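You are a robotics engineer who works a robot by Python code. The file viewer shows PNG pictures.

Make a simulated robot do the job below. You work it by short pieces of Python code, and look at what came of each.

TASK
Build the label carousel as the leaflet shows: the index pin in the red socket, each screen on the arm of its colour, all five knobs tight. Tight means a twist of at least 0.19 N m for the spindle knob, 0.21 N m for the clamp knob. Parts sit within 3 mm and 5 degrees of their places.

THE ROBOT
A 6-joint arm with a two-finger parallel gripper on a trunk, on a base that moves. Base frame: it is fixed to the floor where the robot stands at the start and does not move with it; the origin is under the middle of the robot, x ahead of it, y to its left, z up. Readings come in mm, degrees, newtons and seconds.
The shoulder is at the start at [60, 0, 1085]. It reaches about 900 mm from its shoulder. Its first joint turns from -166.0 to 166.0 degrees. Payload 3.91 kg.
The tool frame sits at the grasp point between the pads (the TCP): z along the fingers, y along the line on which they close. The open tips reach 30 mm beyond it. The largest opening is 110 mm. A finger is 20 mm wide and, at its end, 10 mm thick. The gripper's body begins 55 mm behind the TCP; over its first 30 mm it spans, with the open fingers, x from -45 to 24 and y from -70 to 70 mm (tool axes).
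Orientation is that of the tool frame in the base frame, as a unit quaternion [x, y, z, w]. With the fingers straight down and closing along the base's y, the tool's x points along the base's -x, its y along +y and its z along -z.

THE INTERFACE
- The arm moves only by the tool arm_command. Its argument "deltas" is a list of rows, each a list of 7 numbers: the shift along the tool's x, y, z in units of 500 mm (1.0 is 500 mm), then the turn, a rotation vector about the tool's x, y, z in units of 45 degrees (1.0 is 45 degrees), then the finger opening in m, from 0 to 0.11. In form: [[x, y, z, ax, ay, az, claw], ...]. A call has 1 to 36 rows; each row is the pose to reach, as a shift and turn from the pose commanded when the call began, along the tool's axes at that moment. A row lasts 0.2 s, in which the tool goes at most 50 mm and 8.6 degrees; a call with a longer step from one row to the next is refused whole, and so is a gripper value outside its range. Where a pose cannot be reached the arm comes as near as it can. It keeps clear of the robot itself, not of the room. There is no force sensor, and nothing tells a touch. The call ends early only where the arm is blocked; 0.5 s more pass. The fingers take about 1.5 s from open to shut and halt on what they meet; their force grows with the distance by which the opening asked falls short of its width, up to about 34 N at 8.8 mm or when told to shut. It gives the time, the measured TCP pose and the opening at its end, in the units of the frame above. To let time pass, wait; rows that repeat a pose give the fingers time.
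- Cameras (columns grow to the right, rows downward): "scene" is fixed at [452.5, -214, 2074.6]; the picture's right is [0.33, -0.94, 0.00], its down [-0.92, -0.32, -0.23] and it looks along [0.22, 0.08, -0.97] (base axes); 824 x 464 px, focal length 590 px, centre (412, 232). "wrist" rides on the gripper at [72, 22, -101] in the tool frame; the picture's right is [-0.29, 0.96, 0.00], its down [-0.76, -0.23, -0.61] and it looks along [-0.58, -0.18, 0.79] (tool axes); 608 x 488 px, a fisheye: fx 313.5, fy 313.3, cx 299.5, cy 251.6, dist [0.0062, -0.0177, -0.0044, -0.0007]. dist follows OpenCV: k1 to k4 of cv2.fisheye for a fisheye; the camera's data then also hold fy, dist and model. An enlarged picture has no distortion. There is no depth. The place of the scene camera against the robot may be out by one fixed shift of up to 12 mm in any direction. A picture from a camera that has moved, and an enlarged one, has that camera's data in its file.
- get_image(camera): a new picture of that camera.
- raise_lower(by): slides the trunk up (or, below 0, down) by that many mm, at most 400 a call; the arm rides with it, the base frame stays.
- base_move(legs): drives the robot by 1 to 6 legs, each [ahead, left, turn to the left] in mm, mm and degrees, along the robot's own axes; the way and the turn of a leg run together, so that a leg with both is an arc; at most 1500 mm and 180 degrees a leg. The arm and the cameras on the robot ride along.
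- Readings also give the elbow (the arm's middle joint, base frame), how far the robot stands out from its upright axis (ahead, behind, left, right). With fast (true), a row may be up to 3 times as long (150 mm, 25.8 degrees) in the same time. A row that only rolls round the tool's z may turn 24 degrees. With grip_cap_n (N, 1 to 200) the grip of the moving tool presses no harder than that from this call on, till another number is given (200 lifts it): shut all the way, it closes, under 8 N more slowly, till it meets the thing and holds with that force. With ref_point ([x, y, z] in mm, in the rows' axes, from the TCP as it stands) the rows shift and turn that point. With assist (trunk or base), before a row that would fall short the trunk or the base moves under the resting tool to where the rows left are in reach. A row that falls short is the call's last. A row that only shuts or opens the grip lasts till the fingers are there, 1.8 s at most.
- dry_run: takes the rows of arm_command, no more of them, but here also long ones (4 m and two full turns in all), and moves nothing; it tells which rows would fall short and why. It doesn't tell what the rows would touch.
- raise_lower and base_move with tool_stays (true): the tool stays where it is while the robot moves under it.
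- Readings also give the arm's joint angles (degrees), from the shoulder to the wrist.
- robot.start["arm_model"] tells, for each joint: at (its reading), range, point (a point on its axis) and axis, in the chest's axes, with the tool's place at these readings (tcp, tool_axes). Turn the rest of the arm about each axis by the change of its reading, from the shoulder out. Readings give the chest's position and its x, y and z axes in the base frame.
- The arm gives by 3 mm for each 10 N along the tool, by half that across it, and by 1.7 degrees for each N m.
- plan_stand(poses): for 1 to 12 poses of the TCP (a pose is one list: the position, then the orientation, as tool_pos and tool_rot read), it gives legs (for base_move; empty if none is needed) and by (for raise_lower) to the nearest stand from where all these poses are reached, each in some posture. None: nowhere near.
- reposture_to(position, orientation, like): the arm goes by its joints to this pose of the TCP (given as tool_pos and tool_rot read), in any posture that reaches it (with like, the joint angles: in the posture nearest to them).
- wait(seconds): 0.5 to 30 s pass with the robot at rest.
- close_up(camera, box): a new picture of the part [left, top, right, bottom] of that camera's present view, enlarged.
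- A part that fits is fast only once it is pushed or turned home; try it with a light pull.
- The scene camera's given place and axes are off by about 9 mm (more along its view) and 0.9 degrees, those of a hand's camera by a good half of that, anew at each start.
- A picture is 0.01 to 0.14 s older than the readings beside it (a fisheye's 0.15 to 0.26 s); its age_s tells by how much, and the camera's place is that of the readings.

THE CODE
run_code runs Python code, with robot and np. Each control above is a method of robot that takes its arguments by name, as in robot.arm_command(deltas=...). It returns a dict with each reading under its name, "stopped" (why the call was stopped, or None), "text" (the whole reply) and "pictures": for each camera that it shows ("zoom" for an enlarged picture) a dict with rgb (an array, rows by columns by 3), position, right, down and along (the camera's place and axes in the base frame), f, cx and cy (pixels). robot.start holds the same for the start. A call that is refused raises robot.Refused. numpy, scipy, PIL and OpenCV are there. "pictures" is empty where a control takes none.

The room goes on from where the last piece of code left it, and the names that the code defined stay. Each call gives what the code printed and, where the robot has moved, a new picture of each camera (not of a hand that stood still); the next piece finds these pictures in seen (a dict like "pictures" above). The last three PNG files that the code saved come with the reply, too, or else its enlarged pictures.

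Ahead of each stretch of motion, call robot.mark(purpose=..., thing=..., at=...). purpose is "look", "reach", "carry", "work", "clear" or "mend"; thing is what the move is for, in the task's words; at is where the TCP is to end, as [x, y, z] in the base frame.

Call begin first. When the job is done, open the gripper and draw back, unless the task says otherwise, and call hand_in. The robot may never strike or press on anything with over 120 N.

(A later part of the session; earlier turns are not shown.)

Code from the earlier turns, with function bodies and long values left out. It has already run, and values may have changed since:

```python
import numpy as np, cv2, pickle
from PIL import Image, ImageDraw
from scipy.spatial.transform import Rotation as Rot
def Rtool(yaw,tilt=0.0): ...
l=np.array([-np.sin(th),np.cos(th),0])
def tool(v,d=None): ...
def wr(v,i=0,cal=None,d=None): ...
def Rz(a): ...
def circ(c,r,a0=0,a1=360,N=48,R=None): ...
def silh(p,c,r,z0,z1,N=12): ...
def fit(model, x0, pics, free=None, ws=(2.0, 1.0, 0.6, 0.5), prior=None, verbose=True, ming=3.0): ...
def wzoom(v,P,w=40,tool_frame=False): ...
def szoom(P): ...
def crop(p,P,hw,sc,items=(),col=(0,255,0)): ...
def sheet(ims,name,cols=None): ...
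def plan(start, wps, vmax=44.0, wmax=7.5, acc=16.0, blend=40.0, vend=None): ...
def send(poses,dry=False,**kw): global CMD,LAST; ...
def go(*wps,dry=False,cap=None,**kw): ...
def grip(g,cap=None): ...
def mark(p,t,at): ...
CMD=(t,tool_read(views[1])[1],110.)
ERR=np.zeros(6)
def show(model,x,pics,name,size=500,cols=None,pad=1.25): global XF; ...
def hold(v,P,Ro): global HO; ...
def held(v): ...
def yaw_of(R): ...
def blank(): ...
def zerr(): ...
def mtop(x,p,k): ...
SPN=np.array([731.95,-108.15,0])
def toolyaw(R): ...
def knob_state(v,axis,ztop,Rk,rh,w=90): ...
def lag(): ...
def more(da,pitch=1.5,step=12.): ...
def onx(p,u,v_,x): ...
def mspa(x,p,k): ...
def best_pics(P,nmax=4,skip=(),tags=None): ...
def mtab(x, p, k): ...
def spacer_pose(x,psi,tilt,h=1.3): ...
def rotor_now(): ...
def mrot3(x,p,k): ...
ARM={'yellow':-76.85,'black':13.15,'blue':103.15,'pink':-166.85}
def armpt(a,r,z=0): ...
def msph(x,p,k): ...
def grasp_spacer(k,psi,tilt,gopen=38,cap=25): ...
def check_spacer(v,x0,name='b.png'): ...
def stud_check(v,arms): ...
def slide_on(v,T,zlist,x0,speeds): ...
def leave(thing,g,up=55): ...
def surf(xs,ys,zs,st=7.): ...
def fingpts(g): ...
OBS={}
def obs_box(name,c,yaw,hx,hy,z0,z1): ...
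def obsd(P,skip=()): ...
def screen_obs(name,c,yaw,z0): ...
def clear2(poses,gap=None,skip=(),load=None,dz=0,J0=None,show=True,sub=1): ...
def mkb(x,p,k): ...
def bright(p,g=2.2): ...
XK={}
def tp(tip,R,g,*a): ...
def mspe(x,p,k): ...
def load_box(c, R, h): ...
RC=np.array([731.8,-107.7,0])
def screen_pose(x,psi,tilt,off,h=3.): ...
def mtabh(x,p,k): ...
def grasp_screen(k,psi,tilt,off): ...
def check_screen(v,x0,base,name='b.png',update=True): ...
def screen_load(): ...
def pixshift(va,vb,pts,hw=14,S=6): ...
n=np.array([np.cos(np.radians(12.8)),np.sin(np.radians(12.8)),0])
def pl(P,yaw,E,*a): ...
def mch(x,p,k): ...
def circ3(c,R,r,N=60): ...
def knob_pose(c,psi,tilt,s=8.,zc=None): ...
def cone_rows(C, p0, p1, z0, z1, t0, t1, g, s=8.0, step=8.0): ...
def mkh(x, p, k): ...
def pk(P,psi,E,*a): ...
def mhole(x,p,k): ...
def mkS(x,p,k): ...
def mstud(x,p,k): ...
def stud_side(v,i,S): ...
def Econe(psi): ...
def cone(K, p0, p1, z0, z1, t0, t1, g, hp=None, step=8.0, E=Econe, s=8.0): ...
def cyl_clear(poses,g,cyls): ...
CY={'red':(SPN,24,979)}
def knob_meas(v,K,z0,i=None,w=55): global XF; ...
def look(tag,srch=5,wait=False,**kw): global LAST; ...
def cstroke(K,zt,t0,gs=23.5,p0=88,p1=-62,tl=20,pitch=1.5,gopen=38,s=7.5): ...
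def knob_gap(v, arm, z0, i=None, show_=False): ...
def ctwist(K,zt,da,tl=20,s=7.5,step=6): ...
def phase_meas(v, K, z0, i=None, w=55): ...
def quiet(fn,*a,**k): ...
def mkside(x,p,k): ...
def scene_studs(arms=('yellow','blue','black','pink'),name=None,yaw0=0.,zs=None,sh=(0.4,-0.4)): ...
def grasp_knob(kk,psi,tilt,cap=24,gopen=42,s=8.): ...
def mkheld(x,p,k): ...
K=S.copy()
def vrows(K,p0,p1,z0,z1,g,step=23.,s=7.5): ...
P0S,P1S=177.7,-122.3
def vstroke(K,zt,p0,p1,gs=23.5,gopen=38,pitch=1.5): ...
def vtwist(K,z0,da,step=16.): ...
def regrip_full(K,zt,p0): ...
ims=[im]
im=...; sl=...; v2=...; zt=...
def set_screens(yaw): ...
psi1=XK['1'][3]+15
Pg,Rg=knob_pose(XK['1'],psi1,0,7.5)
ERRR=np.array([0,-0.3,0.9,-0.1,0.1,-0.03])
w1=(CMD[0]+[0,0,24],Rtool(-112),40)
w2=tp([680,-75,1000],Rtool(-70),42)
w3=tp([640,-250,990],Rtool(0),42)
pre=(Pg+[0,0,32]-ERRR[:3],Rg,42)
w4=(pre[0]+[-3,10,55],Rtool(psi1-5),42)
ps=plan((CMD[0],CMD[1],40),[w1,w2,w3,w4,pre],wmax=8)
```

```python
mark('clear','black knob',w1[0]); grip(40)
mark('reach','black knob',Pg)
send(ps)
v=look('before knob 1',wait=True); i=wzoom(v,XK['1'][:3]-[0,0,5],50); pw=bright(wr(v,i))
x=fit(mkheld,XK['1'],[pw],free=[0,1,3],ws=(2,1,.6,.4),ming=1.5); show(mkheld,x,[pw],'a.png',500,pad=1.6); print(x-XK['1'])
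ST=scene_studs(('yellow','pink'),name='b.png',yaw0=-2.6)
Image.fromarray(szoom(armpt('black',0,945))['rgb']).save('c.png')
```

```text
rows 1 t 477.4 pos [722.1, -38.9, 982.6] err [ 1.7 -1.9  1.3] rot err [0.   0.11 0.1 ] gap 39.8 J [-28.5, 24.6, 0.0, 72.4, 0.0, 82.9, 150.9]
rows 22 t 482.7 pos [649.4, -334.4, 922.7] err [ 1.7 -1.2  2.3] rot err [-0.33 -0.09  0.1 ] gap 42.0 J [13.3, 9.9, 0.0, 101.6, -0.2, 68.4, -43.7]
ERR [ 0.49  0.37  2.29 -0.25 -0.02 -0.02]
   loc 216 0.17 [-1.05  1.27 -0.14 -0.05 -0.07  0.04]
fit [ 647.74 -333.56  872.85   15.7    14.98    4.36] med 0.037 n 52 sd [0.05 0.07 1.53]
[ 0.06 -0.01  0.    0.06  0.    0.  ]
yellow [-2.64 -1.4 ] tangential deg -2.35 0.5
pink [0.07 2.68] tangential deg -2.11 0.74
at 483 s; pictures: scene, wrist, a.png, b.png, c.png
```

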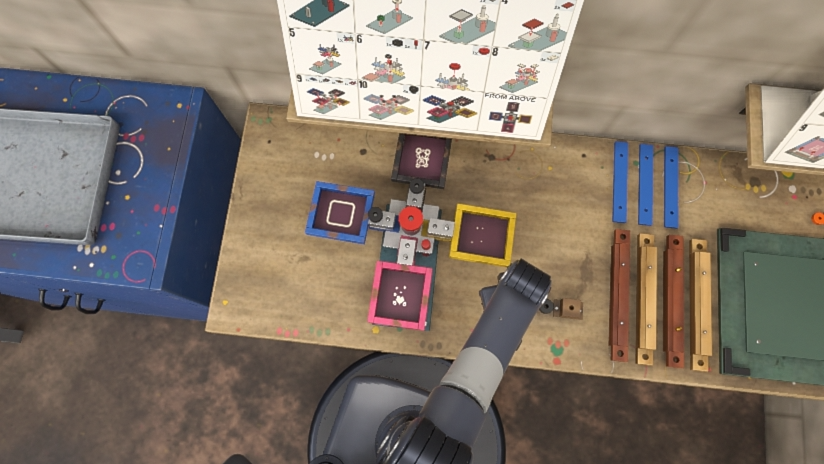

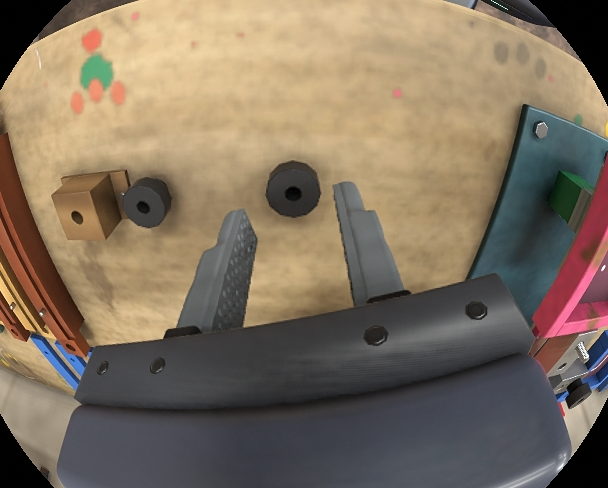

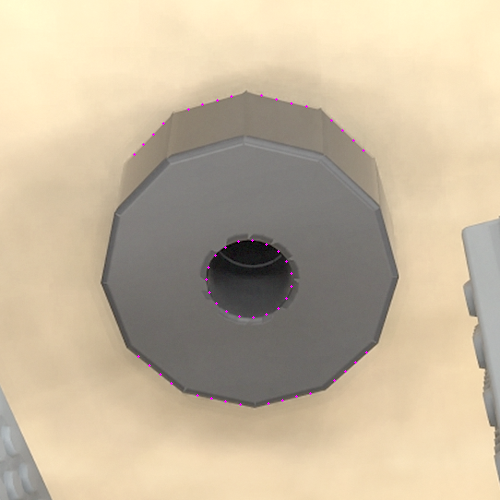

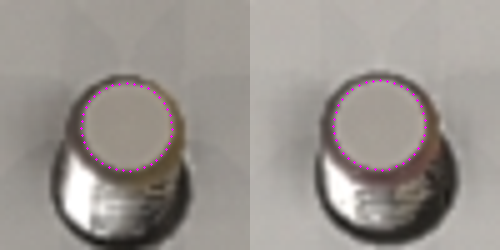

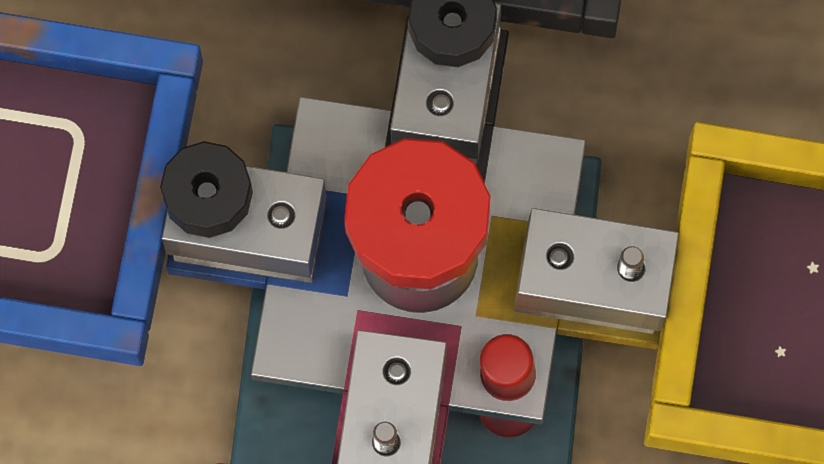

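```python
XK['1']=x.copy(); ERR[2]=1.6
xk,vg,ig=grasp_knob('1',psi1,0,s=7.5)
OBS.pop('knob1'); LD=HO[0]+surf((-15,15),(-15,15),(-21.8,0),5)@HO[1].T
P0,Ro0=held(vg); psi0=toolyaw(tool(vg)[1]); S=ST['pink'].copy(); print(S,psi0)
ERRC=np.array([-1.0,-1.5,1.0,-0.1,0.0,0.0]); pe=180.6
wps=[pk(P0+[0,0,40],psi0+5,ERR), pk(P0+[-10,15,125],psi0+45,ERR), pk(np.r_[S[:2],1005]-60*l-15*n,pe-35,ERRC), pk(np.r_[S[:2],1000],pe-3,ERRC,20), pk(np.r_[S[:2],986],pe,ERRC,10)]
ps=plan(CMD,wps,wmax=8); print(len(ps))
m,_=clear2(ps[:-3],gap=29,load=LD); clear2(ps[-3:],gap=29,load=LD,J0=[-18,10,0,90,0,80,-160]); assert m>10
mark('carry','black knob',pk(np.r_[S[:2],971],pe,ERRC)[0])
send(ps)
v=look('knob 1 over stud',wait=True); P,Ro_=held(v); print(P-S,Rot.from_matrix(Rz(-yaw_of(Ro_))@Ro_).as_rotvec(degrees=True))
i=wzoom(v,P-[0,0,20],55); pw=bright(wr(v,i))
y=fit(mkheld,[*P,toolyaw(tool(v)[1])+15,14.84,4.26],[pw],free=[0,1],ws=(1,.6,.4),ming=1.5); print(y[:3]-P)
pin=RC+Rz(ARM['pink']-2.3)@[46.7,0,943]+[0.4,-0.2,0]
its=mkheld(y,pw,0)+[circ(S,2.95,N=20),circ(S-[0,0,14],3.9,N=20),circ(pin,2.8,N=20)]
crop(pw,P-[0,0,20],300,1.3,its,(255,0,255))[0].save('b.png')
```

```text
rows 4 t 484.4 pos [648.5, -334.4, 888.5] err [ 1.3 -0.5  0.8] rot err [-0.43  0.01  0.07] gap 42.0 J [13.4, 12.8, 0.0, 105.0, -0.2, 62.1, -43.8]
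rows 1 t 485.4 pos [648.2, -335.0, 888.6] err [ 1.  -1.1  0.9] rot err [-0.2  -0.4  -0.07] gap 28.0 J [13.7, 12.5, 0.0, 105.2, 0.0, 61.8, -44.1]
ERR [-0.02 -0.04  1.41 -0.16 -0.36 -0.03]
   loc 158 0.17 [-1.37  0.55 -0.07  0.03 -0.01  0.  ]
fit [ 647.13 -333.97  872.85   45.64   14.98    4.36] med 0.054 n 52 sd [0.06 0.08]
held at [ 0.19  0.13 16.31]
[ 663.22 -121.06  958.3 ] 30.644908929783345
27
{'fingers': (28.1, 'stud pink', 22), 'body': (26.7, 'yellow frame', 0), 'load': (19.3, 'stud pink', 23)}
  Jmin [ -20.    3.    0.   85.    0.   64. -153.] Jmax [ 14.  11.   0. 104.   1.  86. -46.] step [3. 2. 0. 2. 0. 4. 8.]
{'fingers': (13.8, 'stud pink', 2), 'load': (4.7, 'stud pink', 2)}
  Jmin [ -21.   10.    0.   85.    1.   83. -159.] Jmax [ -21.   11.    0.   86.    1.   85. -156.] step [0. 0. 0. 1. 0. 1. 2.]
rows 27 t 491.6 pos [665.3, -120.9, 1001.3] err [ 1.2 -1.4 -0. ] rot err [-0.27 -0.02 -0.25] gap 27.9 J [-21.5, 11.0, 0.0, 86.1, 0.3, 83.1, -158.8]
ERR [-1.16 -0.41  0.54 -0.19  0.03 -0.2 ]
   loc 134 0.16 [-2.   -0.25 -0.33 -0.04  0.11  0.02]
[-0.16  1.06 27.24] [ 0.09  0.02 -0.  ]
fit [ 663.19 -120.09  985.54 -164.6    14.84    4.26] med 0.103 n 50 sd [0.08 0.08]
[ 0.13 -0.09  0.  ]
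at 492 s; pictures: scene, wrist, a.png, b.png
```

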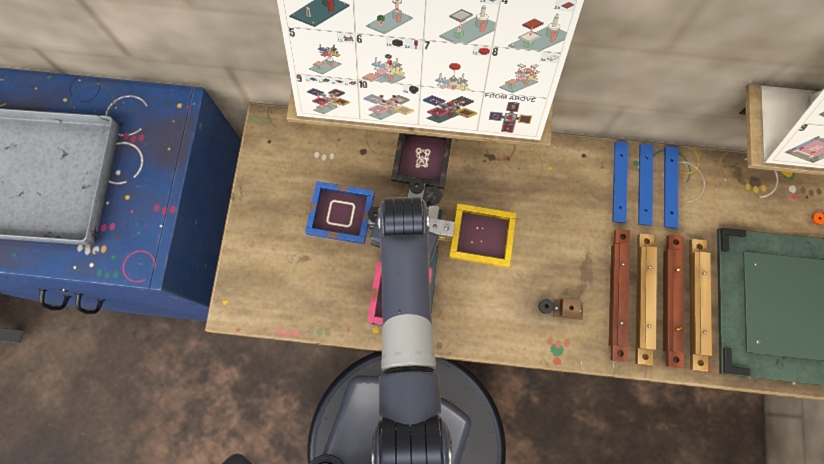

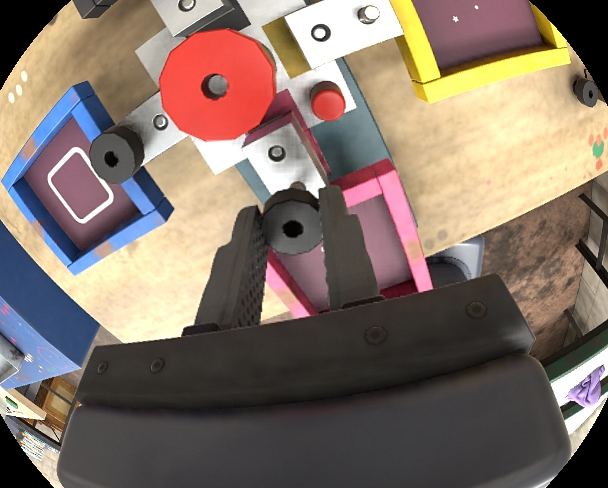

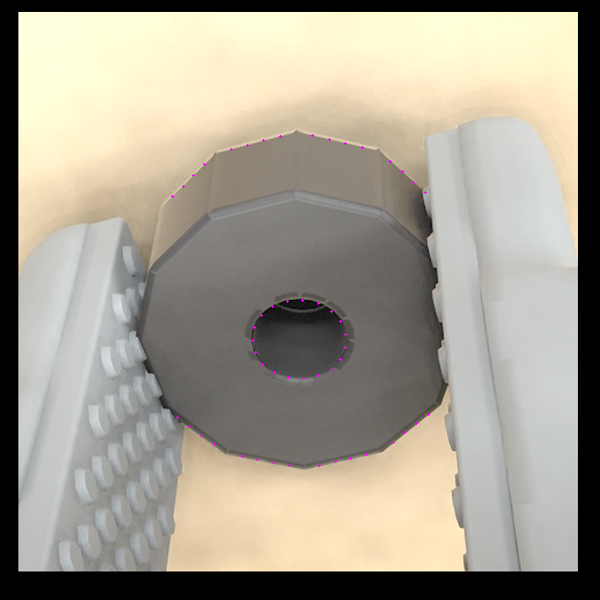

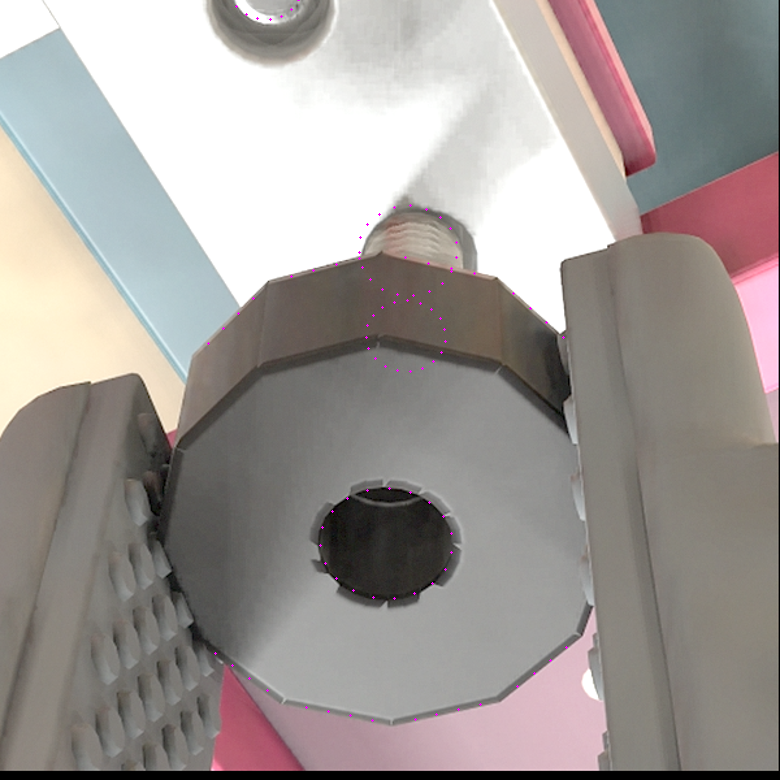

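```python
Sy=ST['yellow']; j=wzoom(v,Sy,22); py=wr(v,j); yy=fit(mtop,[*Sy,2.95],[py],free=[0,1],ws=(1,.6,.3),ming=2); print('yellow seen - scene',yy[:2]-Sy[:2])
j2=wzoom(v,S-[0,0,12],22); p2=wr(v,j2)
d_=(S-p2['position']); d_[2]=0; d_/=np.linalg.norm(d_); side=np.array([-d_[1],d_[0],0])
m_=lambda x,p,k: silh(p,(S+x[0]*side)[:2],x[1],944.8,946.5)
q=fit(m_,[0,3.8],[p2],ws=(.8,.5,.3),ming=2); print(side,q)
sheet([crop(py,Sy,200,1,mtop(yy,0,0),(255,0,255)),crop(p2,S-[0,0,12],200,1,m_(q,p2,0),(255,0,255))],'a.png')
```

```text
fit [ 744.75 -178.05  958.3     2.95] med 0.013 n 40 sd [0.04 0.04]
yellow seen - scene [-0.45 -0.3 ]
fit [0.3  4.05] med 0.031 n 24 sd [0.06 0.06]
[-0.3  -0.95  0.  ] [0.3  4.05]
at 492 s; pictures: a.png
```

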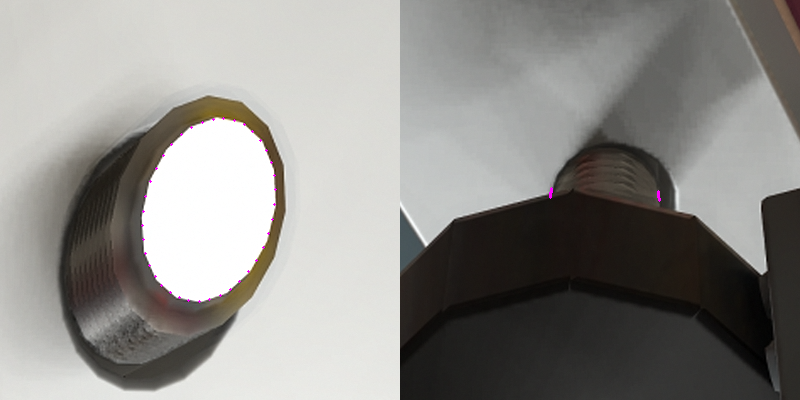

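```python
c0=CMD[0]-[0.2,1.3,P[2]]; R0_=CMD[1]
go((c0+[0,0,983.5],R0_,0,1.5),(c0+[0,0,976.5],R0_,0,3),blend=1)
e1=zerr()
if e1<2.2:
    go((c0+[0,0,969.8],R0_,0,3),blend=1)
v2=look('knob 1 on stud',wait=True); P,Ro_=held(v2); print(P-S,P[2]); blank()
```

```text
rows 4 t 493.2 pos [665.8, -122.2, 993.0] err [ 1.9 -1.4  0.7] rot err [-0.16 -0.02 -0.26] gap 27.9 J [-21.1, 11.2, 0.0, 87.2, 0.4, 81.8, -159.1]
rows 3 t 494.0 pos [665.3, -121.6, 988.1] err [ 1.4 -0.8  2.5] rot err [-0.27 -0.13 -0.26] gap 27.5 J [-21.2, 11.5, 0.0, 88.1, 0.4, 80.6, -159.1]
ERR [-0.35 -0.73  1.77 -0.14  0.02 -0.18]
   loc 128 0.16 [-1.33 -0.42 -1.    0.04  0.14  0.01]
[ 0.44 -0.54 12.73] 971.0338895239819
at 495 s; pictures: scene, wrist, a.png
```

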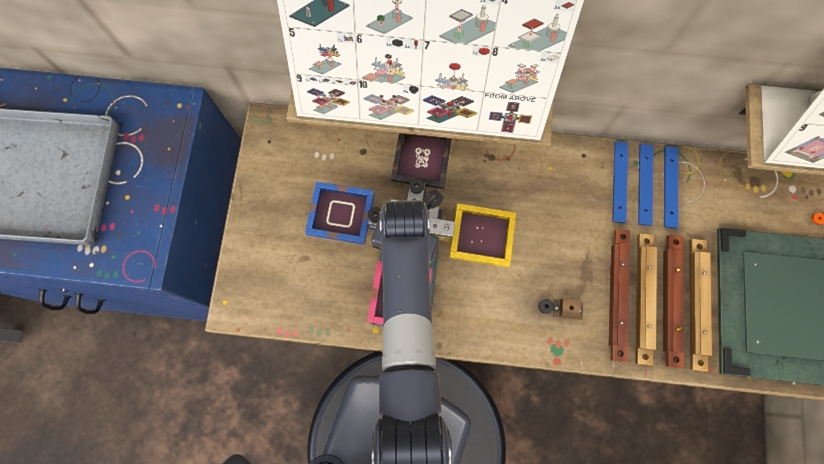

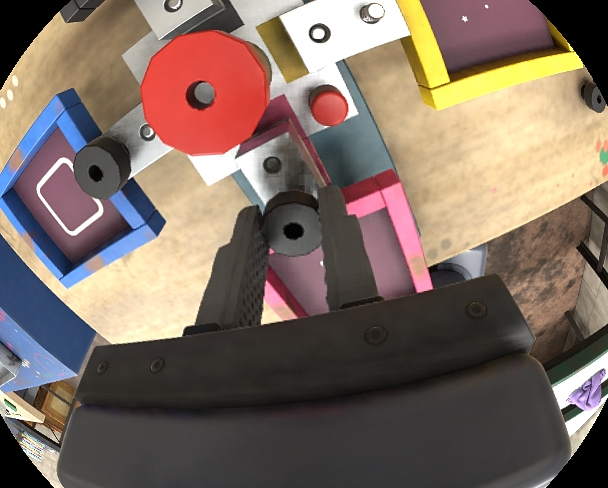

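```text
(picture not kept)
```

```python
K=S+[0.1,-0.2,0]; E0=np.array([-0.25,-0.9,0.7]); P0S,P1S=186.,-144.
ps=vrows(K,186,-144,966,966,38,step=8); m,_=clear2(ps,skip=('stud pink',),J0=[-21,11,0,88,0,80,-160]); print(cyl_clear(ps,38,CY)); assert m>4
mark('work','black knob',np.r_[K[:2],982])
send(vrows(K,180.6,P1S,969.9,968.9,0))
v2=look('1 s1',wait=True); z_,sl,im=phase_meas(v2,K,969.8); ims=[im]; zt=969.8
if abs(sl)<8:
    for j in range(3):
        zt=vstroke(K,zt,P0S,P1S,gs=22)
    v2=look('1 s4',wait=True); z_,sl,im=phase_meas(v2,K,zt); ims.append(im); print(zt)
sheet(ims,'a.png')
```

```text
{'fingers': (7.8, 'pink tab', 42)}
  Jmin [ -22.   11.    0.   89.    0.   79. -160.] Jmax [-22.  11.   0.  89.   0.  79. 166.] step [0. 0. 0. 0. 0. 0. 8.]
(9.2, 'fingers', 'red', 35)
rows 16 t 498.1 pos [664.7, -120.3, 986.0] err [1.1 0.1 1.3] rot err [-0.03  0.19 -0.25] gap 27.0 J [-21.2, 11.4, 0.0, 88.3, 0.2, 80.3, 165.6]
ERR [-0.04 -1.89  1.59  0.01  0.27 -0.12]
   loc 121 0.18 [-1.05 -1.88 -0.08 -0.09  0.04 -0.01]
   top 971.97 side 1.43 slip -6.0 (q 1.57/0.90) gap 27.0 lag -0.11
rows 34 t 506.6 pos [664.1, -121.6, 985.9] err [ 0.5 -1.2  1.9] rot err [-0.17  0.27  0.  ] gap 26.9 J [-21.4, 11.3, 0.0, 88.6, 0.0, 80.4, 165.8]
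rows 34 t 514.6 pos [665.4, -121.3, 982.7] err [ 1.8 -0.9  0.1] rot err [-0.14  0.16 -0.25] gap 28.8 J [-21.5, 11.5, 0.0, 88.6, 0.0, 79.9, 165.9]
rows 34 t 522.6 pos [664.7, -121.3, 982.5] err [ 1.1 -0.9  1.2] rot err [-0.1   0.05 -0.11] gap 28.8 J [-21.4, 11.5, 0.0, 88.9, 0.0, 79.6, 165.8]
ERR [-0.62 -1.39  1.35 -0.14  0.16 -0.12]
   loc 103 0.16 [-1.22 -0.36 -0.26 -0.07  0.05  0.03]
   top 968.14 side 0.68 slip 5.5 (q 1.58/0.91) gap 28.8 lag -0.11
965.675
at 523 s; pictures: scene, wrist, a.png
```

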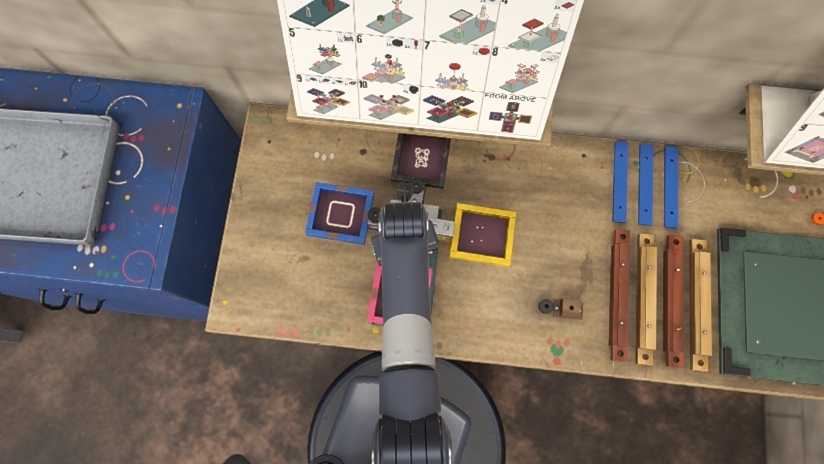

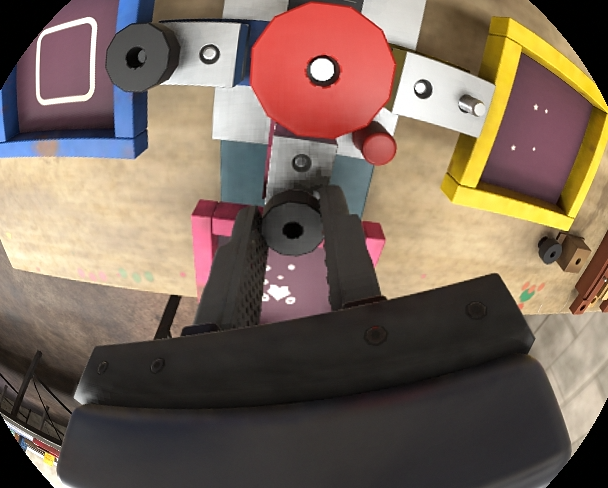

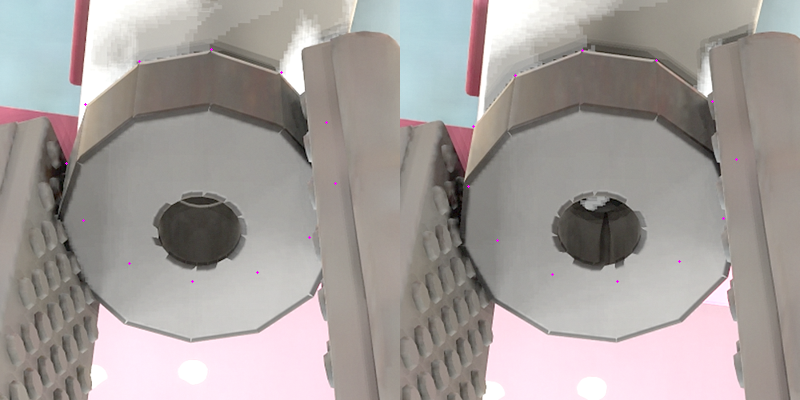

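```python
zt=966.2
ps=regrip_full(K,zt,P0S); send(ps+vrows(K,P0S,P0S-140,zt,zt-0.6,0),grip_cap_n=200); zt-=0.6
v2=look('1 t',wait=True); z_,sl,im=phase_meas(v2,K,zt); ims=[im]
for j in range(4):
    if abs(sl-6)>3.5 or lag()>0.45: break
    zt=vtwist(K,zt,(40,25,25,40)[j]); v2=look('1 t',wait=True); z_,sl,im=phase_meas(v2,K,zt); ims.append(im)
sheet(ims,'a.png'); print(toolyaw(CMD[1]))
```

```text
rows 26 t 529.5 pos [663.0, -122.2, 982.4] err [-0.6 -1.8  1. ] rot err [-0.28  0.47  0.16] gap 27.0 J [-21.5, 11.5, 0.0, 89.0, -0.1, 79.9, -24.5]
ERR [-1.25 -1.23  0.81 -0.26  0.43  0.12]
   loc 209 0.17 [-0.73  0.26 -0.24  0.04  0.05 -0.01]
   top 966.76 side 0.77 slip 6.5 (q 1.44/0.82) gap 27.0 lag 0.16
rows 4 t 531.2 pos [663.3, -119.4, 982.4] err [-0.3  1.   1.2] rot err [0.01 0.17 1.  ] gap 27.4 J [-21.5, 11.4, 0.0, 89.0, 0.2, 79.6, 14.7]
ERR [-0.51 -0.31  0.58 -0.    0.11  0.79]
   loc 288 0.15 [-0.32 -0.83 -0.87  0.05  0.11 -0.01]
   top 965.20 side 0.67 slip 13.0 (q 1.47/0.76) gap 27.4 lag 0.77
5.999919334124021
at 532 s; pictures: scene, wrist, a.png
```

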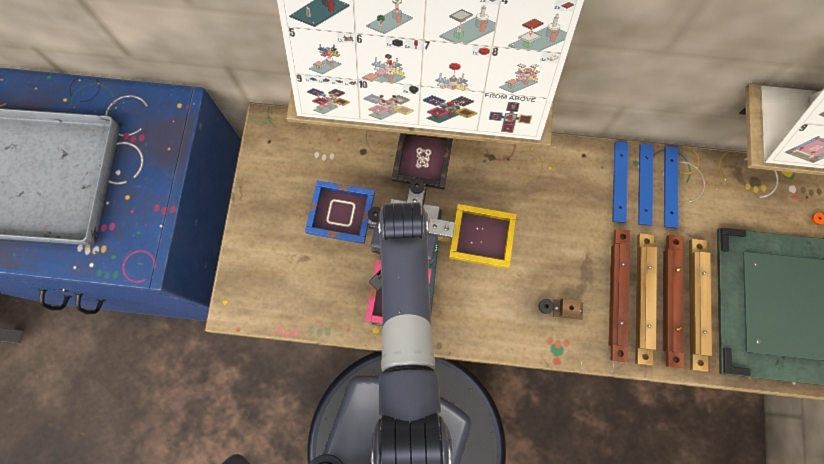

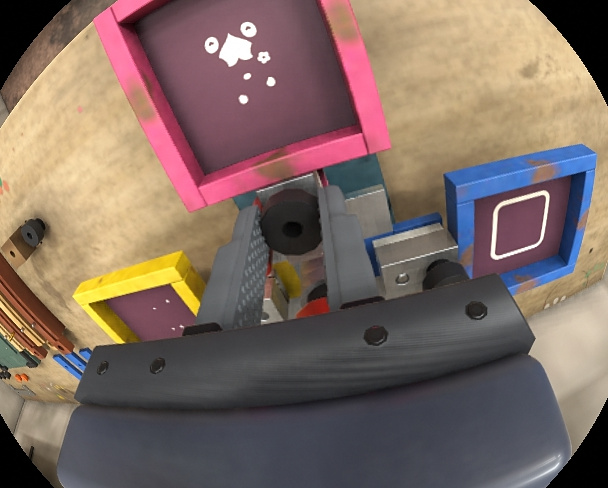

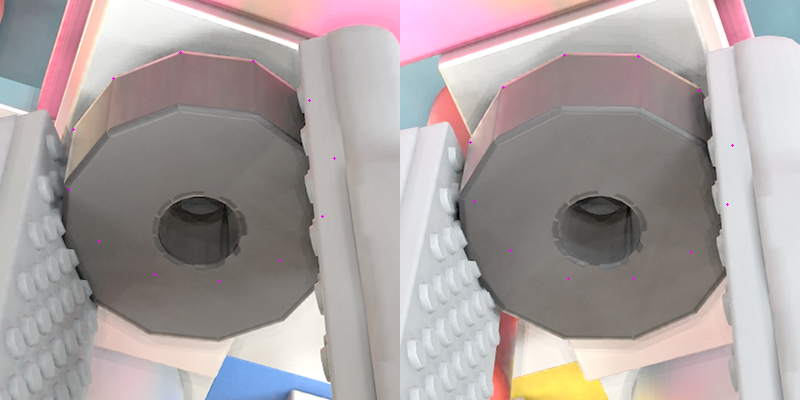

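```python
obs_box('kn pink',K,13,14,14,944,966); CY['pink']=(K,15,966)
psi2=XK['2'][3]+15+90; Pg,Rg=knob_pose(XK['2'],psi2,0,7.5); print(Pg,psi2)
ERRR=np.array([-0.2,0.9,1.6,-0.2,0.,-0.03])
w1=(CMD[0]+[0,0,28],Rtool(12),40)
w2=tp([655,-260,992],Rtool(55),40)
pre=(Pg+[0,0,32]-ERRR[:3],Rg,40)
w4=(pre[0]+[-3,12,50],Rtool(psi2-8),40)
ps=plan((CMD[0],CMD[1],40),[w1,w2,w4,pre],wmax=8); print(len(ps))
m,_=clear2(ps[2:]); print(cyl_clear(ps,40,CY)); m2,_=clear2([(Pg,Rg,40)],skip=('knob2',),J0=[20,15,0,100,0,70,-140]); assert m>10 and m2>6
mark('clear','black knob',w1[0]); grip(40)
mark('reach','black knob',Pg)
send(ps)
v=look('before knob 2',wait=True); i=wzoom(v,XK['2'][:3]-[0,0,5],50); pw=bright(wr(v,i))
x=fit(mkheld,XK['2'],[pw],free=[0,1,3],ws=(2,1,.6,.4),ming=1.5); show(mkheld,x,[pw],'a.png',400,pad=1.6); print(x-XK['2'])
ST=scene_studs(('yellow',),name='b.png',yaw0=-2.6)
Image.fromarray(szoom(armpt('black',0,945))['rgb']).save('c.png')
```

```text
[ 675.72 -418.84  889.43] 117.32633777874295
17
{'fingers': (15.6, 'kn pink', 0)}
  Jmin [ -18.    5.    0.   87.    0.   70. -142.] Jmax [25. 18.  0. 92.  0. 86. -2.] step [ 4.  2.  0.  2.  0.  4. 12.]
(4.1, 'fingers', 'pink', 0)
{'fingers': (15.4, 'holder', 0)}
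  Jmin [  25.   21.    0.   95.    0.   64. -142.] Jmax [  25.   21.    0.   95.    0.   64. -142.] step 
rows 1 t 532.2 pos [665.5, -120.9, 981.0] err [ 1.9 -0.5 -0.2] rot err [ 0.    0.29 -0.27] gap 40.4 J [-21.3, 11.6, 0.0, 88.8, 0.2, 79.6, 15.7]
rows 17 t 536.0 pos [678.4, -422.5, 918.9] err [ 2.5 -2.8 -0.9] rot err [ 0.22  0.14 -0.26] gap 40.4 J [25.1, 18.5, 0.0, 91.8, 0.1, 69.8, -142.0]
ERR [ 0.47  0.12  0.63  0.24  0.15 -0.16]
   loc 221 0.09 [-1.75  1.38  0.23  0.11  0.12  0.07]
fit [ 675.63 -418.86  872.93   12.13   14.98    4.35] med 0.051 n 52 sd [0.1  0.05 1.7 ]
[-0.09 -0.03  0.   -0.2   0.    0.  ]
yellow [-2.4  -1.39] tangential deg -2.15 0.69
at 537 s; pictures: scene, wrist, a.png, b.png, c.png
```

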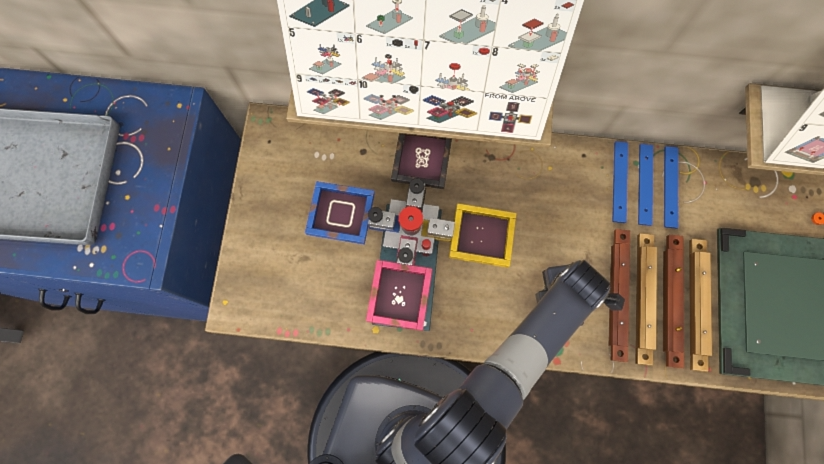

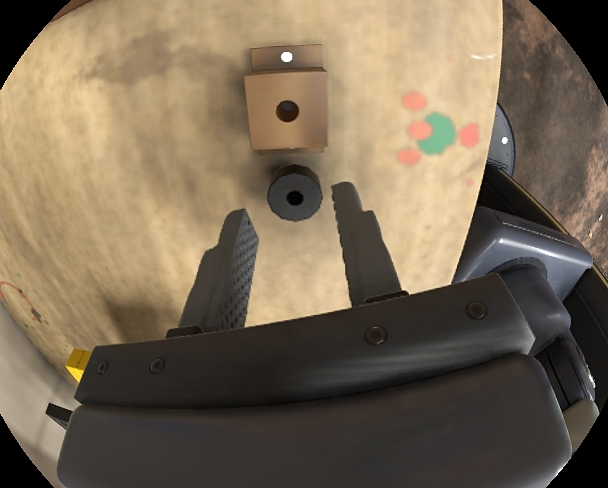

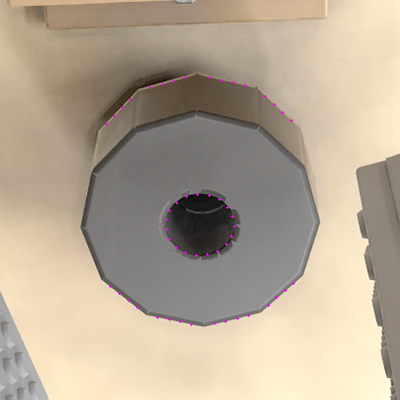

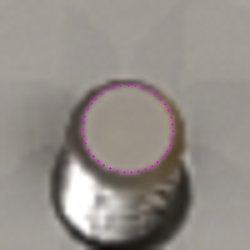

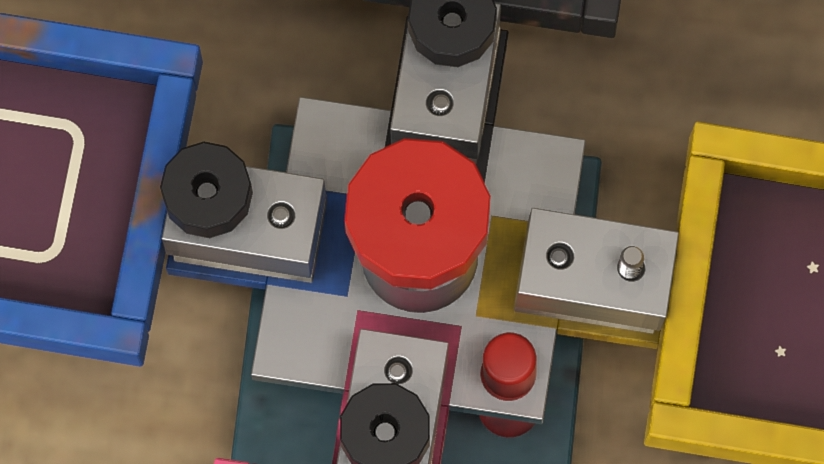

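```python
XK['2']=x.copy(); ERR[2]=1.0
xk,vg,ig=grasp_knob('2',psi2,0,s=7.5,gopen=40)
OBS.pop('knob2'); LD=HO[0]+surf((-15,15),(-15,15),(-21.8,0),5)@HO[1].T
P0,Ro0=held(vg); psi0=toolyaw(tool(vg)[1]); S=ST['yellow'].copy(); print(S,psi0)
ERRC=np.array([-0.9,-0.6,0.8,-0.1,0.1,0.0]); pe=172
wps=[pk(P0+[0,0,40],psi0+2,ERR), pk(P0+[8,45,122],psi0+15,ERR), pk(np.r_[S[:2],1002]-50*l-10*n,pe-14,ERRC), pk(np.r_[S[:2],999],pe-1,ERRC,20), pk(np.r_[S[:2],986],pe,ERRC,10)]
ps=plan(CMD,wps,wmax=8,vmax=40); print(len(ps))
m,_=clear2(ps[:-3],gap=29,load=LD); clear2(ps[-3:],gap=29,load=LD,J0=[-10,20,0,80,0,80,-160]); assert m>10
mark('carry','black knob',pk(np.r_[S[:2],971],pe,ERRC)[0])
send(ps)
v=look('knob 2 over stud',wait=True); P,Ro_=held(v); print(P-S,Rot.from_matrix(Rz(-yaw_of(Ro_))@Ro_).as_rotvec(degrees=True))
i=wzoom(v,P-[0,0,20],55); pw=bright(wr(v,i))
y=fit(mkheld,[*P,toolyaw(tool(v)[1])+15,14.84,4.26],[pw],free=[0,1],ws=(1,.6,.4),ming=1.5); print(y[:3]-P)
j2=wzoom(v,S-[0,0,12],22); p2=wr(v,j2)
d_=(S-p2['position']); d_[2]=0; d_/=np.linalg.norm(d_); side=np.array([-d_[1],d_[0],0])
q=fit(m_,[0,3.9],[p2],ws=(.8,.5,.3),ming=2); print(side,q)
pin=RC+Rz(ARM['yellow']-2.4)@[46.7,0,943]+[0.4,-0.3,0]
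its=mkheld(y,pw,0)+[circ(S,2.95,N=20),circ(S-[0,0,14],3.9,N=20),circ(pin,2.8,N=20)]
sheet([crop(pw,P-[0,0,20],300,1.1,its,(255,0,255)),crop(p2,S-[0,0,12],300,1.1,m_(q,p2,0)+[circ(S-[0,0,14],3.9,N=20)],(255,0,255))],'b.png')
```

```text
rows 4 t 537.6 pos [677.7, -420.8, 889.1] err [ 2.5 -1.8  0.7] rot err [-0.04  0.2  -0.44] gap 40.4 J [24.9, 20.6, 0.0, 95.0, 0.1, 64.5, -141.8]
rows 1 t 538.6 pos [677.5, -421.0, 889.3] err [ 2.3 -2.   0.9] rot err [-0.04  0.2   0.13] gap 27.7 J [25.0, 20.6, 0.0, 94.9, 0.1, 64.6, -142.3]
ERR [-0.05  0.24  1.19  0.11  0.28  0.21]
   loc 168 0.09 [-1.63  1.89 -0.06  0.02  0.13  0.1 ]
fit [ 675.01 -418.72  872.93  132.56   14.98    4.35] med 0.091 n 52 sd [0.15 0.09]
held at [ 0.01  0.06 16.69]
[ 745.44 -177.74  958.3 ] 117.56469511002244
14
{'fingers': (15.3, 'holder', 0), 'camera/room': (25.3, '', 10), 'load': (12.4, 'holder', 0)}
  Jmin [  -8.   13.    0.   73.    0.   66. -158.] Jmax [  25.   20.    0.   94.    0.   87. -143.] step [5. 2. 0. 3. 0. 6. 2.]
{'fingers': (15.8, 'stud yellow', 2), 'camera/room': (14.4, '', 2), 'load': (4.9, 'stud yellow', 2)}
  Jmin [ -11.   20.    0.   73.    0.   85. -161.] Jmax [ -10.   21.    0.   74.    0.   87. -159.] step [1. 0. 0. 1. 0. 1. 1.]
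rows 14 t 542.3 pos [750.0, -178.5, 1002.0] err [ 3.6 -1.4  0.1] rot err [-0.08 -0.17 -0.14] gap 27.7 J [-10.3, 20.7, 0.0, 74.2, 0.1, 85.1, -161.4]
ERR [-0.4  -0.27 -0.25 -0.02  0.   -0.04]
   loc 166 0.15 [-2.98  0.59 -0.23  0.07  0.14  0.02]
[ 0.53  0.36 26.65] [-0.03 -0.12 -0.  ]
fit [ 746.21 -177.3   984.95  186.96   14.84    4.26] med 0.122 n 52 sd [0.11 0.12]
[0.25 0.09 0.  ]
fit [-0.42  4.9 ] med 0.01 n 17 sd [0.08 0.08]
[-0.44 -0.9   0.  ] [-0.42  4.9 ]
Traceback (most recent call last):
  File "code184", line 18, in <module>
    its=mkheld(y,pw,0)+[circ(S,2.95,N=20),circ(S-[0,0,14],3.9,N=20),circ(pin,2.8,N=20)]
        ~~~~~~^^^^^^^^
  File "code168", line 10, in mkheld
    c=x[:3]; vw=p['position']-XF[:3]; el=np.degrees(np.arctan2(vw[2],np.hypot(*vw[:2]))); vw[2]=0; vw/=np.linalg.norm(vw); c0=poly(np.zeros(3),14.84,XF[3])
                ~~~~~~~~~~~~~^~~~~~~
ValueError: operands could not be broadcast together with shapes (3,) (2,)
at 543 s; pictures: scene, wrist, a.png
```

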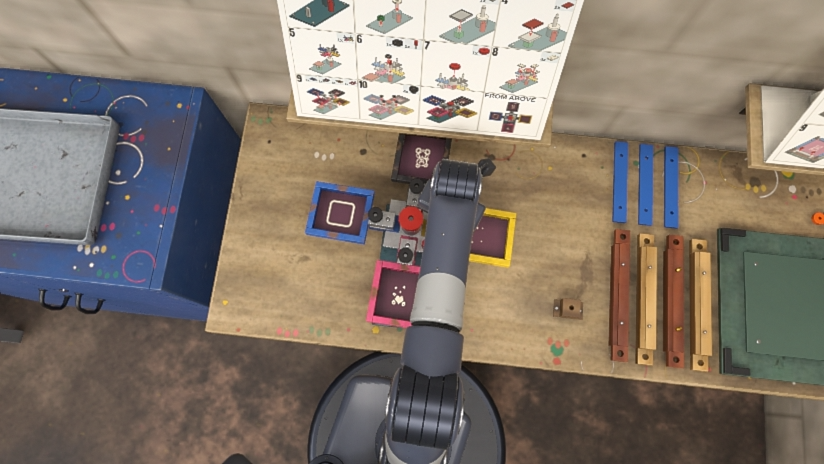

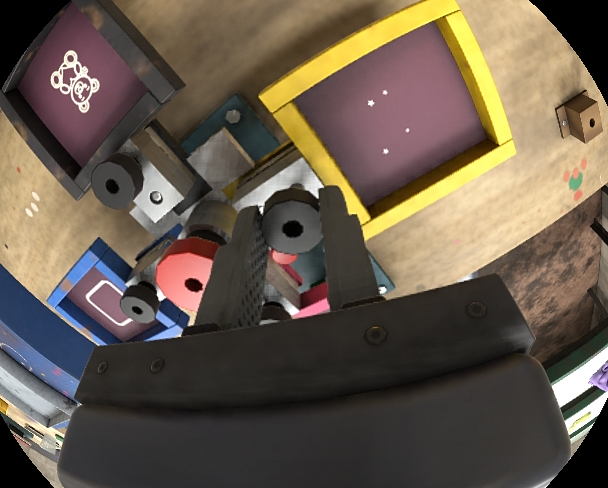

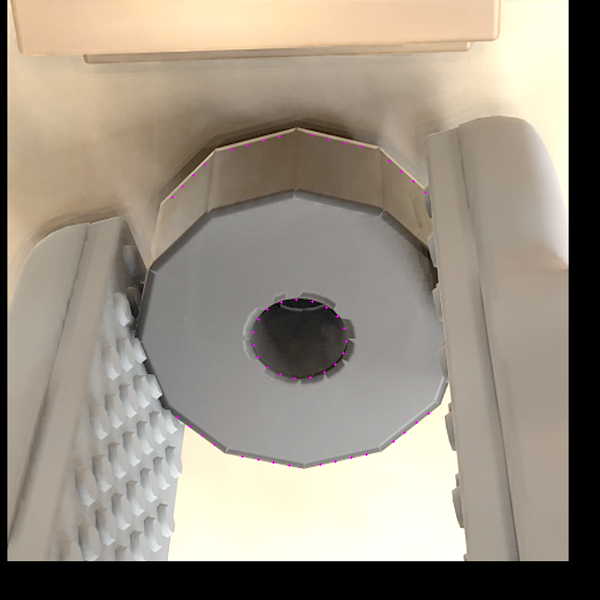

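```python
XF=y.copy(); its=mkheld(y,pw,0)+[circ(S,2.95,N=20),circ(S-[0,0,14],3.9,N=20)]
sheet([crop(pw,P-[0,0,20],300,1.1,its,(255,0,255)),crop(p2,S-[0,0,12],220,1.5,[circ(S-[0,0,14],3.9,N=30),circ(S-[0,0,11],3.9,N=30)],(255,0,255))],'b.png')
# camera placement against the fixed red knob
j=wzoom(v,np.r_[SPN[:2],979],45); pr=bright(wr(v,j)); yr=fit(mhole,[*SPN[:2],979,5.24],[pr],free=[0,1],ws=(1,.6,.4),ming=1.5); print('red hole seen - known',yr[:2]-[732.02,-108.13]); show(mhole,yr,[pr],'a.png',300,pad=3)
```

```text
fit [ 731.68 -108.73  979.      5.24] med 0.044 n 32 sd [0.08 0.08]
red hole seen - known [-0.34 -0.6 ]
at 543 s; pictures: b.png, a.png
```

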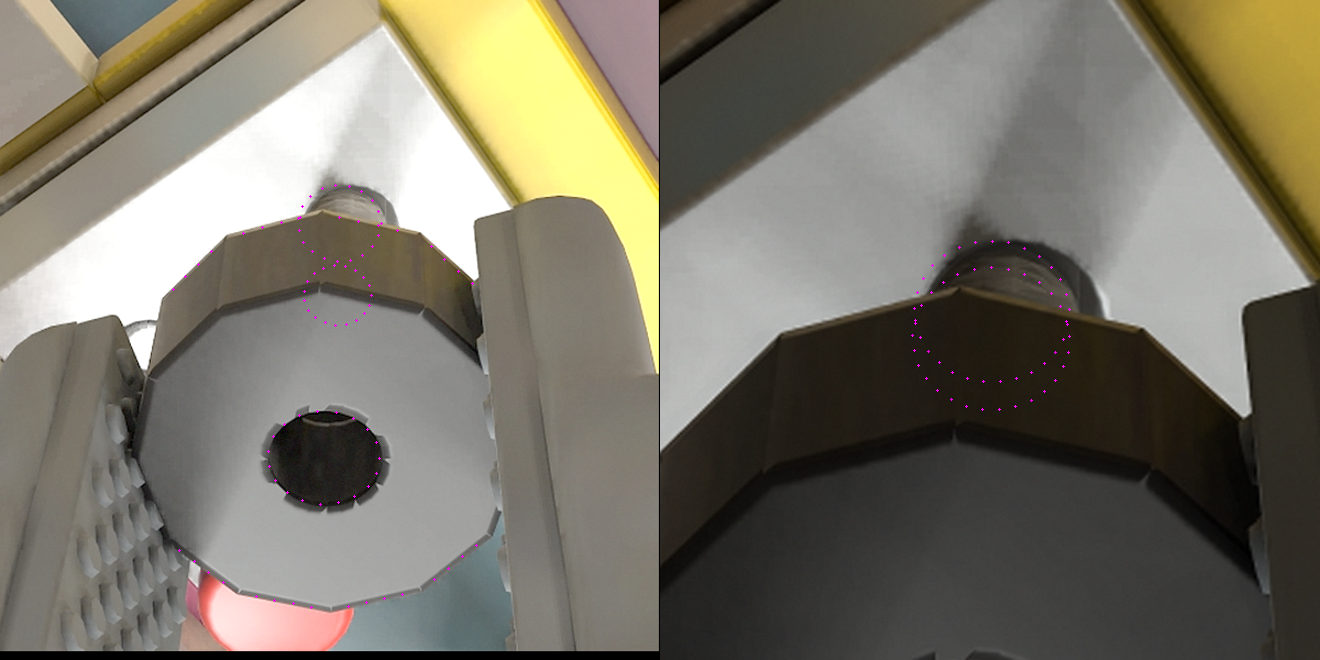

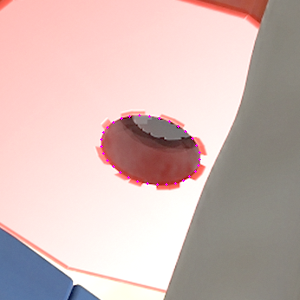

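```python
c0=CMD[0]-[0.88,0.9,P[2]]; R0_=CMD[1]
go((c0+[0,0,983.3],R0_,0,1.5),(c0+[0,0,976.5],R0_,0,3),blend=1)
e1=zerr()
if e1<2.2:
    go((c0+[0,0,969.6],R0_,0,3),blend=1)
v2=look('knob 2 on stud',wait=True); P,Ro_=held(v2); print(P-S,P[2],CMD[0]); blank()
K=S+[0,-0.1,0]; E0=np.array([-0.5,-1.2,0.7])
for p0,p1 in((172,-128),(175,-125)):
    ps=vrows(K,p0,p1,970,970,38,step=8); clear2(ps,skip=('stud yellow',),J0=[-10,21,0,76,0,80,-160]); print(cyl_clear(ps,38,CY))
```

```text
rows 4 t 544.0 pos [746.6, -178.7, 994.2] err [ 1.1 -0.7  0.8] rot err [ 0.16 -0.07 -0.02] gap 27.7 J [-10.1, 20.7, 0.0, 75.6, 0.2, 83.7, -161.6]
rows 3 t 545.0 pos [748.4, -178.3, 986.7] err [ 2.9 -0.3  0.2] rot err [ 0.15 -0.19  0.09] gap 27.4 J [-10.2, 21.0, 0.0, 76.4, 0.2, 82.5, -161.6]
ERR [-0.45 -0.15  0.52  0.13 -0.04 -0.01]
   loc 127 0.16 [-2.08 -0.29  0.07 -0.03  0.02  0.03]
[-0.39 -0.38 12.07] 970.3701292941558 [ 745.54 -177.98  986.53]
{'fingers': (11.8, 'yellow tab', 38), 'body/room': (28.8, '', 38), 'camera/room': (15.0, '', 38)}
  Jmin [ -10.   21.    0.   77.    0.   82. -157.] Jmax [-10.  21.   0.  77.   0.  82. 139.] step [0. 0. 0. 0. 0. 0. 8.]
(10.7, 'fingers', 'red', 22)
{'fingers': (11.8, 'yellow tab', 38), 'camera/room': (15.7, '', 38)}
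  Jmin [ -10.   21.    0.   77.    0.   82. -160.] Jmax [-10.  21.   0.  77.   0.  82. 136.] step [0. 0. 0. 0. 0. 0. 8.]
(10.7, 'fingers', 'red', 18)
at 546 s; pictures: scene, wrist, a.png
```

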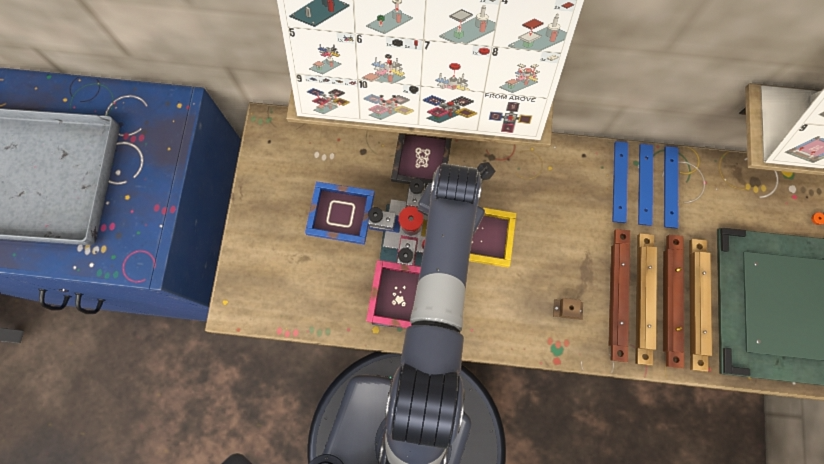

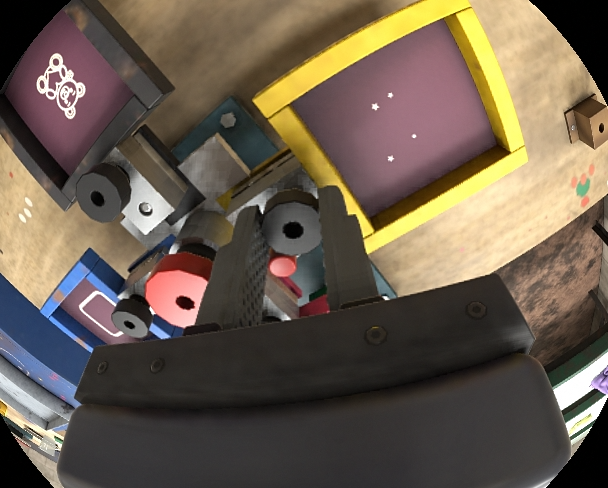

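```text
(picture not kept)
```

```python
P0S,P1S=172.,-128.; E0=np.array([-0.45,-0.8,0.6])
mark('work','black knob',np.r_[K[:2],982])
send(vrows(K,P0S,P1S,969.4,968.3,0))
v2=look('2 s1',wait=True); z_,sl,im=phase_meas(v2,K,969.4); ims=[im]; zt=969.5
if abs(sl)<9:
    for j in range(3):
        zt=vstroke(K,zt,P0S,P1S,gs=22)
    v2=look('2 s4',wait=True); z_,sl,im=phase_meas(v2,K,zt); ims.append(im); print(zt)
sheet(ims,'a.png')
```

```text
rows 15 t 549.1 pos [747.9, -176.7, 985.6] err [2.  0.3 1.4] rot err [-0.05  0.2   0.21] gap 27.2 J [-10.3, 21.1, 0.0, 76.4, 0.1, 82.5, 138.3]
ERR [-0.53 -1.08  1.75 -0.15  0.35  0.15]
   loc 124 0.13 [-1.93 -0.8  -0.1  -0.11  0.17 -0.06]
   top 970.59 side 0.38 slip -5.5 (q 1.67/0.92) gap 27.2 lag 0.21
rows 32 t 557.2 pos [747.7, -176.2, 984.6] err [1.8 0.8 0.7] rot err [ 0.05 -0.   -0.2 ] gap 28.6 J [-10.3, 21.1, 0.0, 76.7, 0.2, 82.1, 138.7]
rows 32 t 564.8 pos [746.9, -175.7, 984.0] err [1.  1.3 1.3] rot err [-0.1   0.05 -0.15] gap 28.6 J [-10.4, 21.1, 0.0, 76.8, 0.1, 81.9, 138.6]
rows 32 t 572.7 pos [748.4, -177.7, 982.6] err [ 2.5 -0.7  1.2] rot err [-0.26 -0.15 -0.31] gap 26.9 J [-10.4, 21.1, 0.0, 77.2, 0.0, 81.5, 138.8]
ERR [-0.46 -1.28  0.5  -0.22  0.1  -0.27]
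   loc 121 0.12 [-2.32  0.02 -0.7  -0.04  0.2   0.01]
   top 967.27 side 0.53 slip -5.0 (q 1.66/0.91) gap 26.9 lag -0.20
965.75
at 573 s; pictures: scene, wrist, a.png
```

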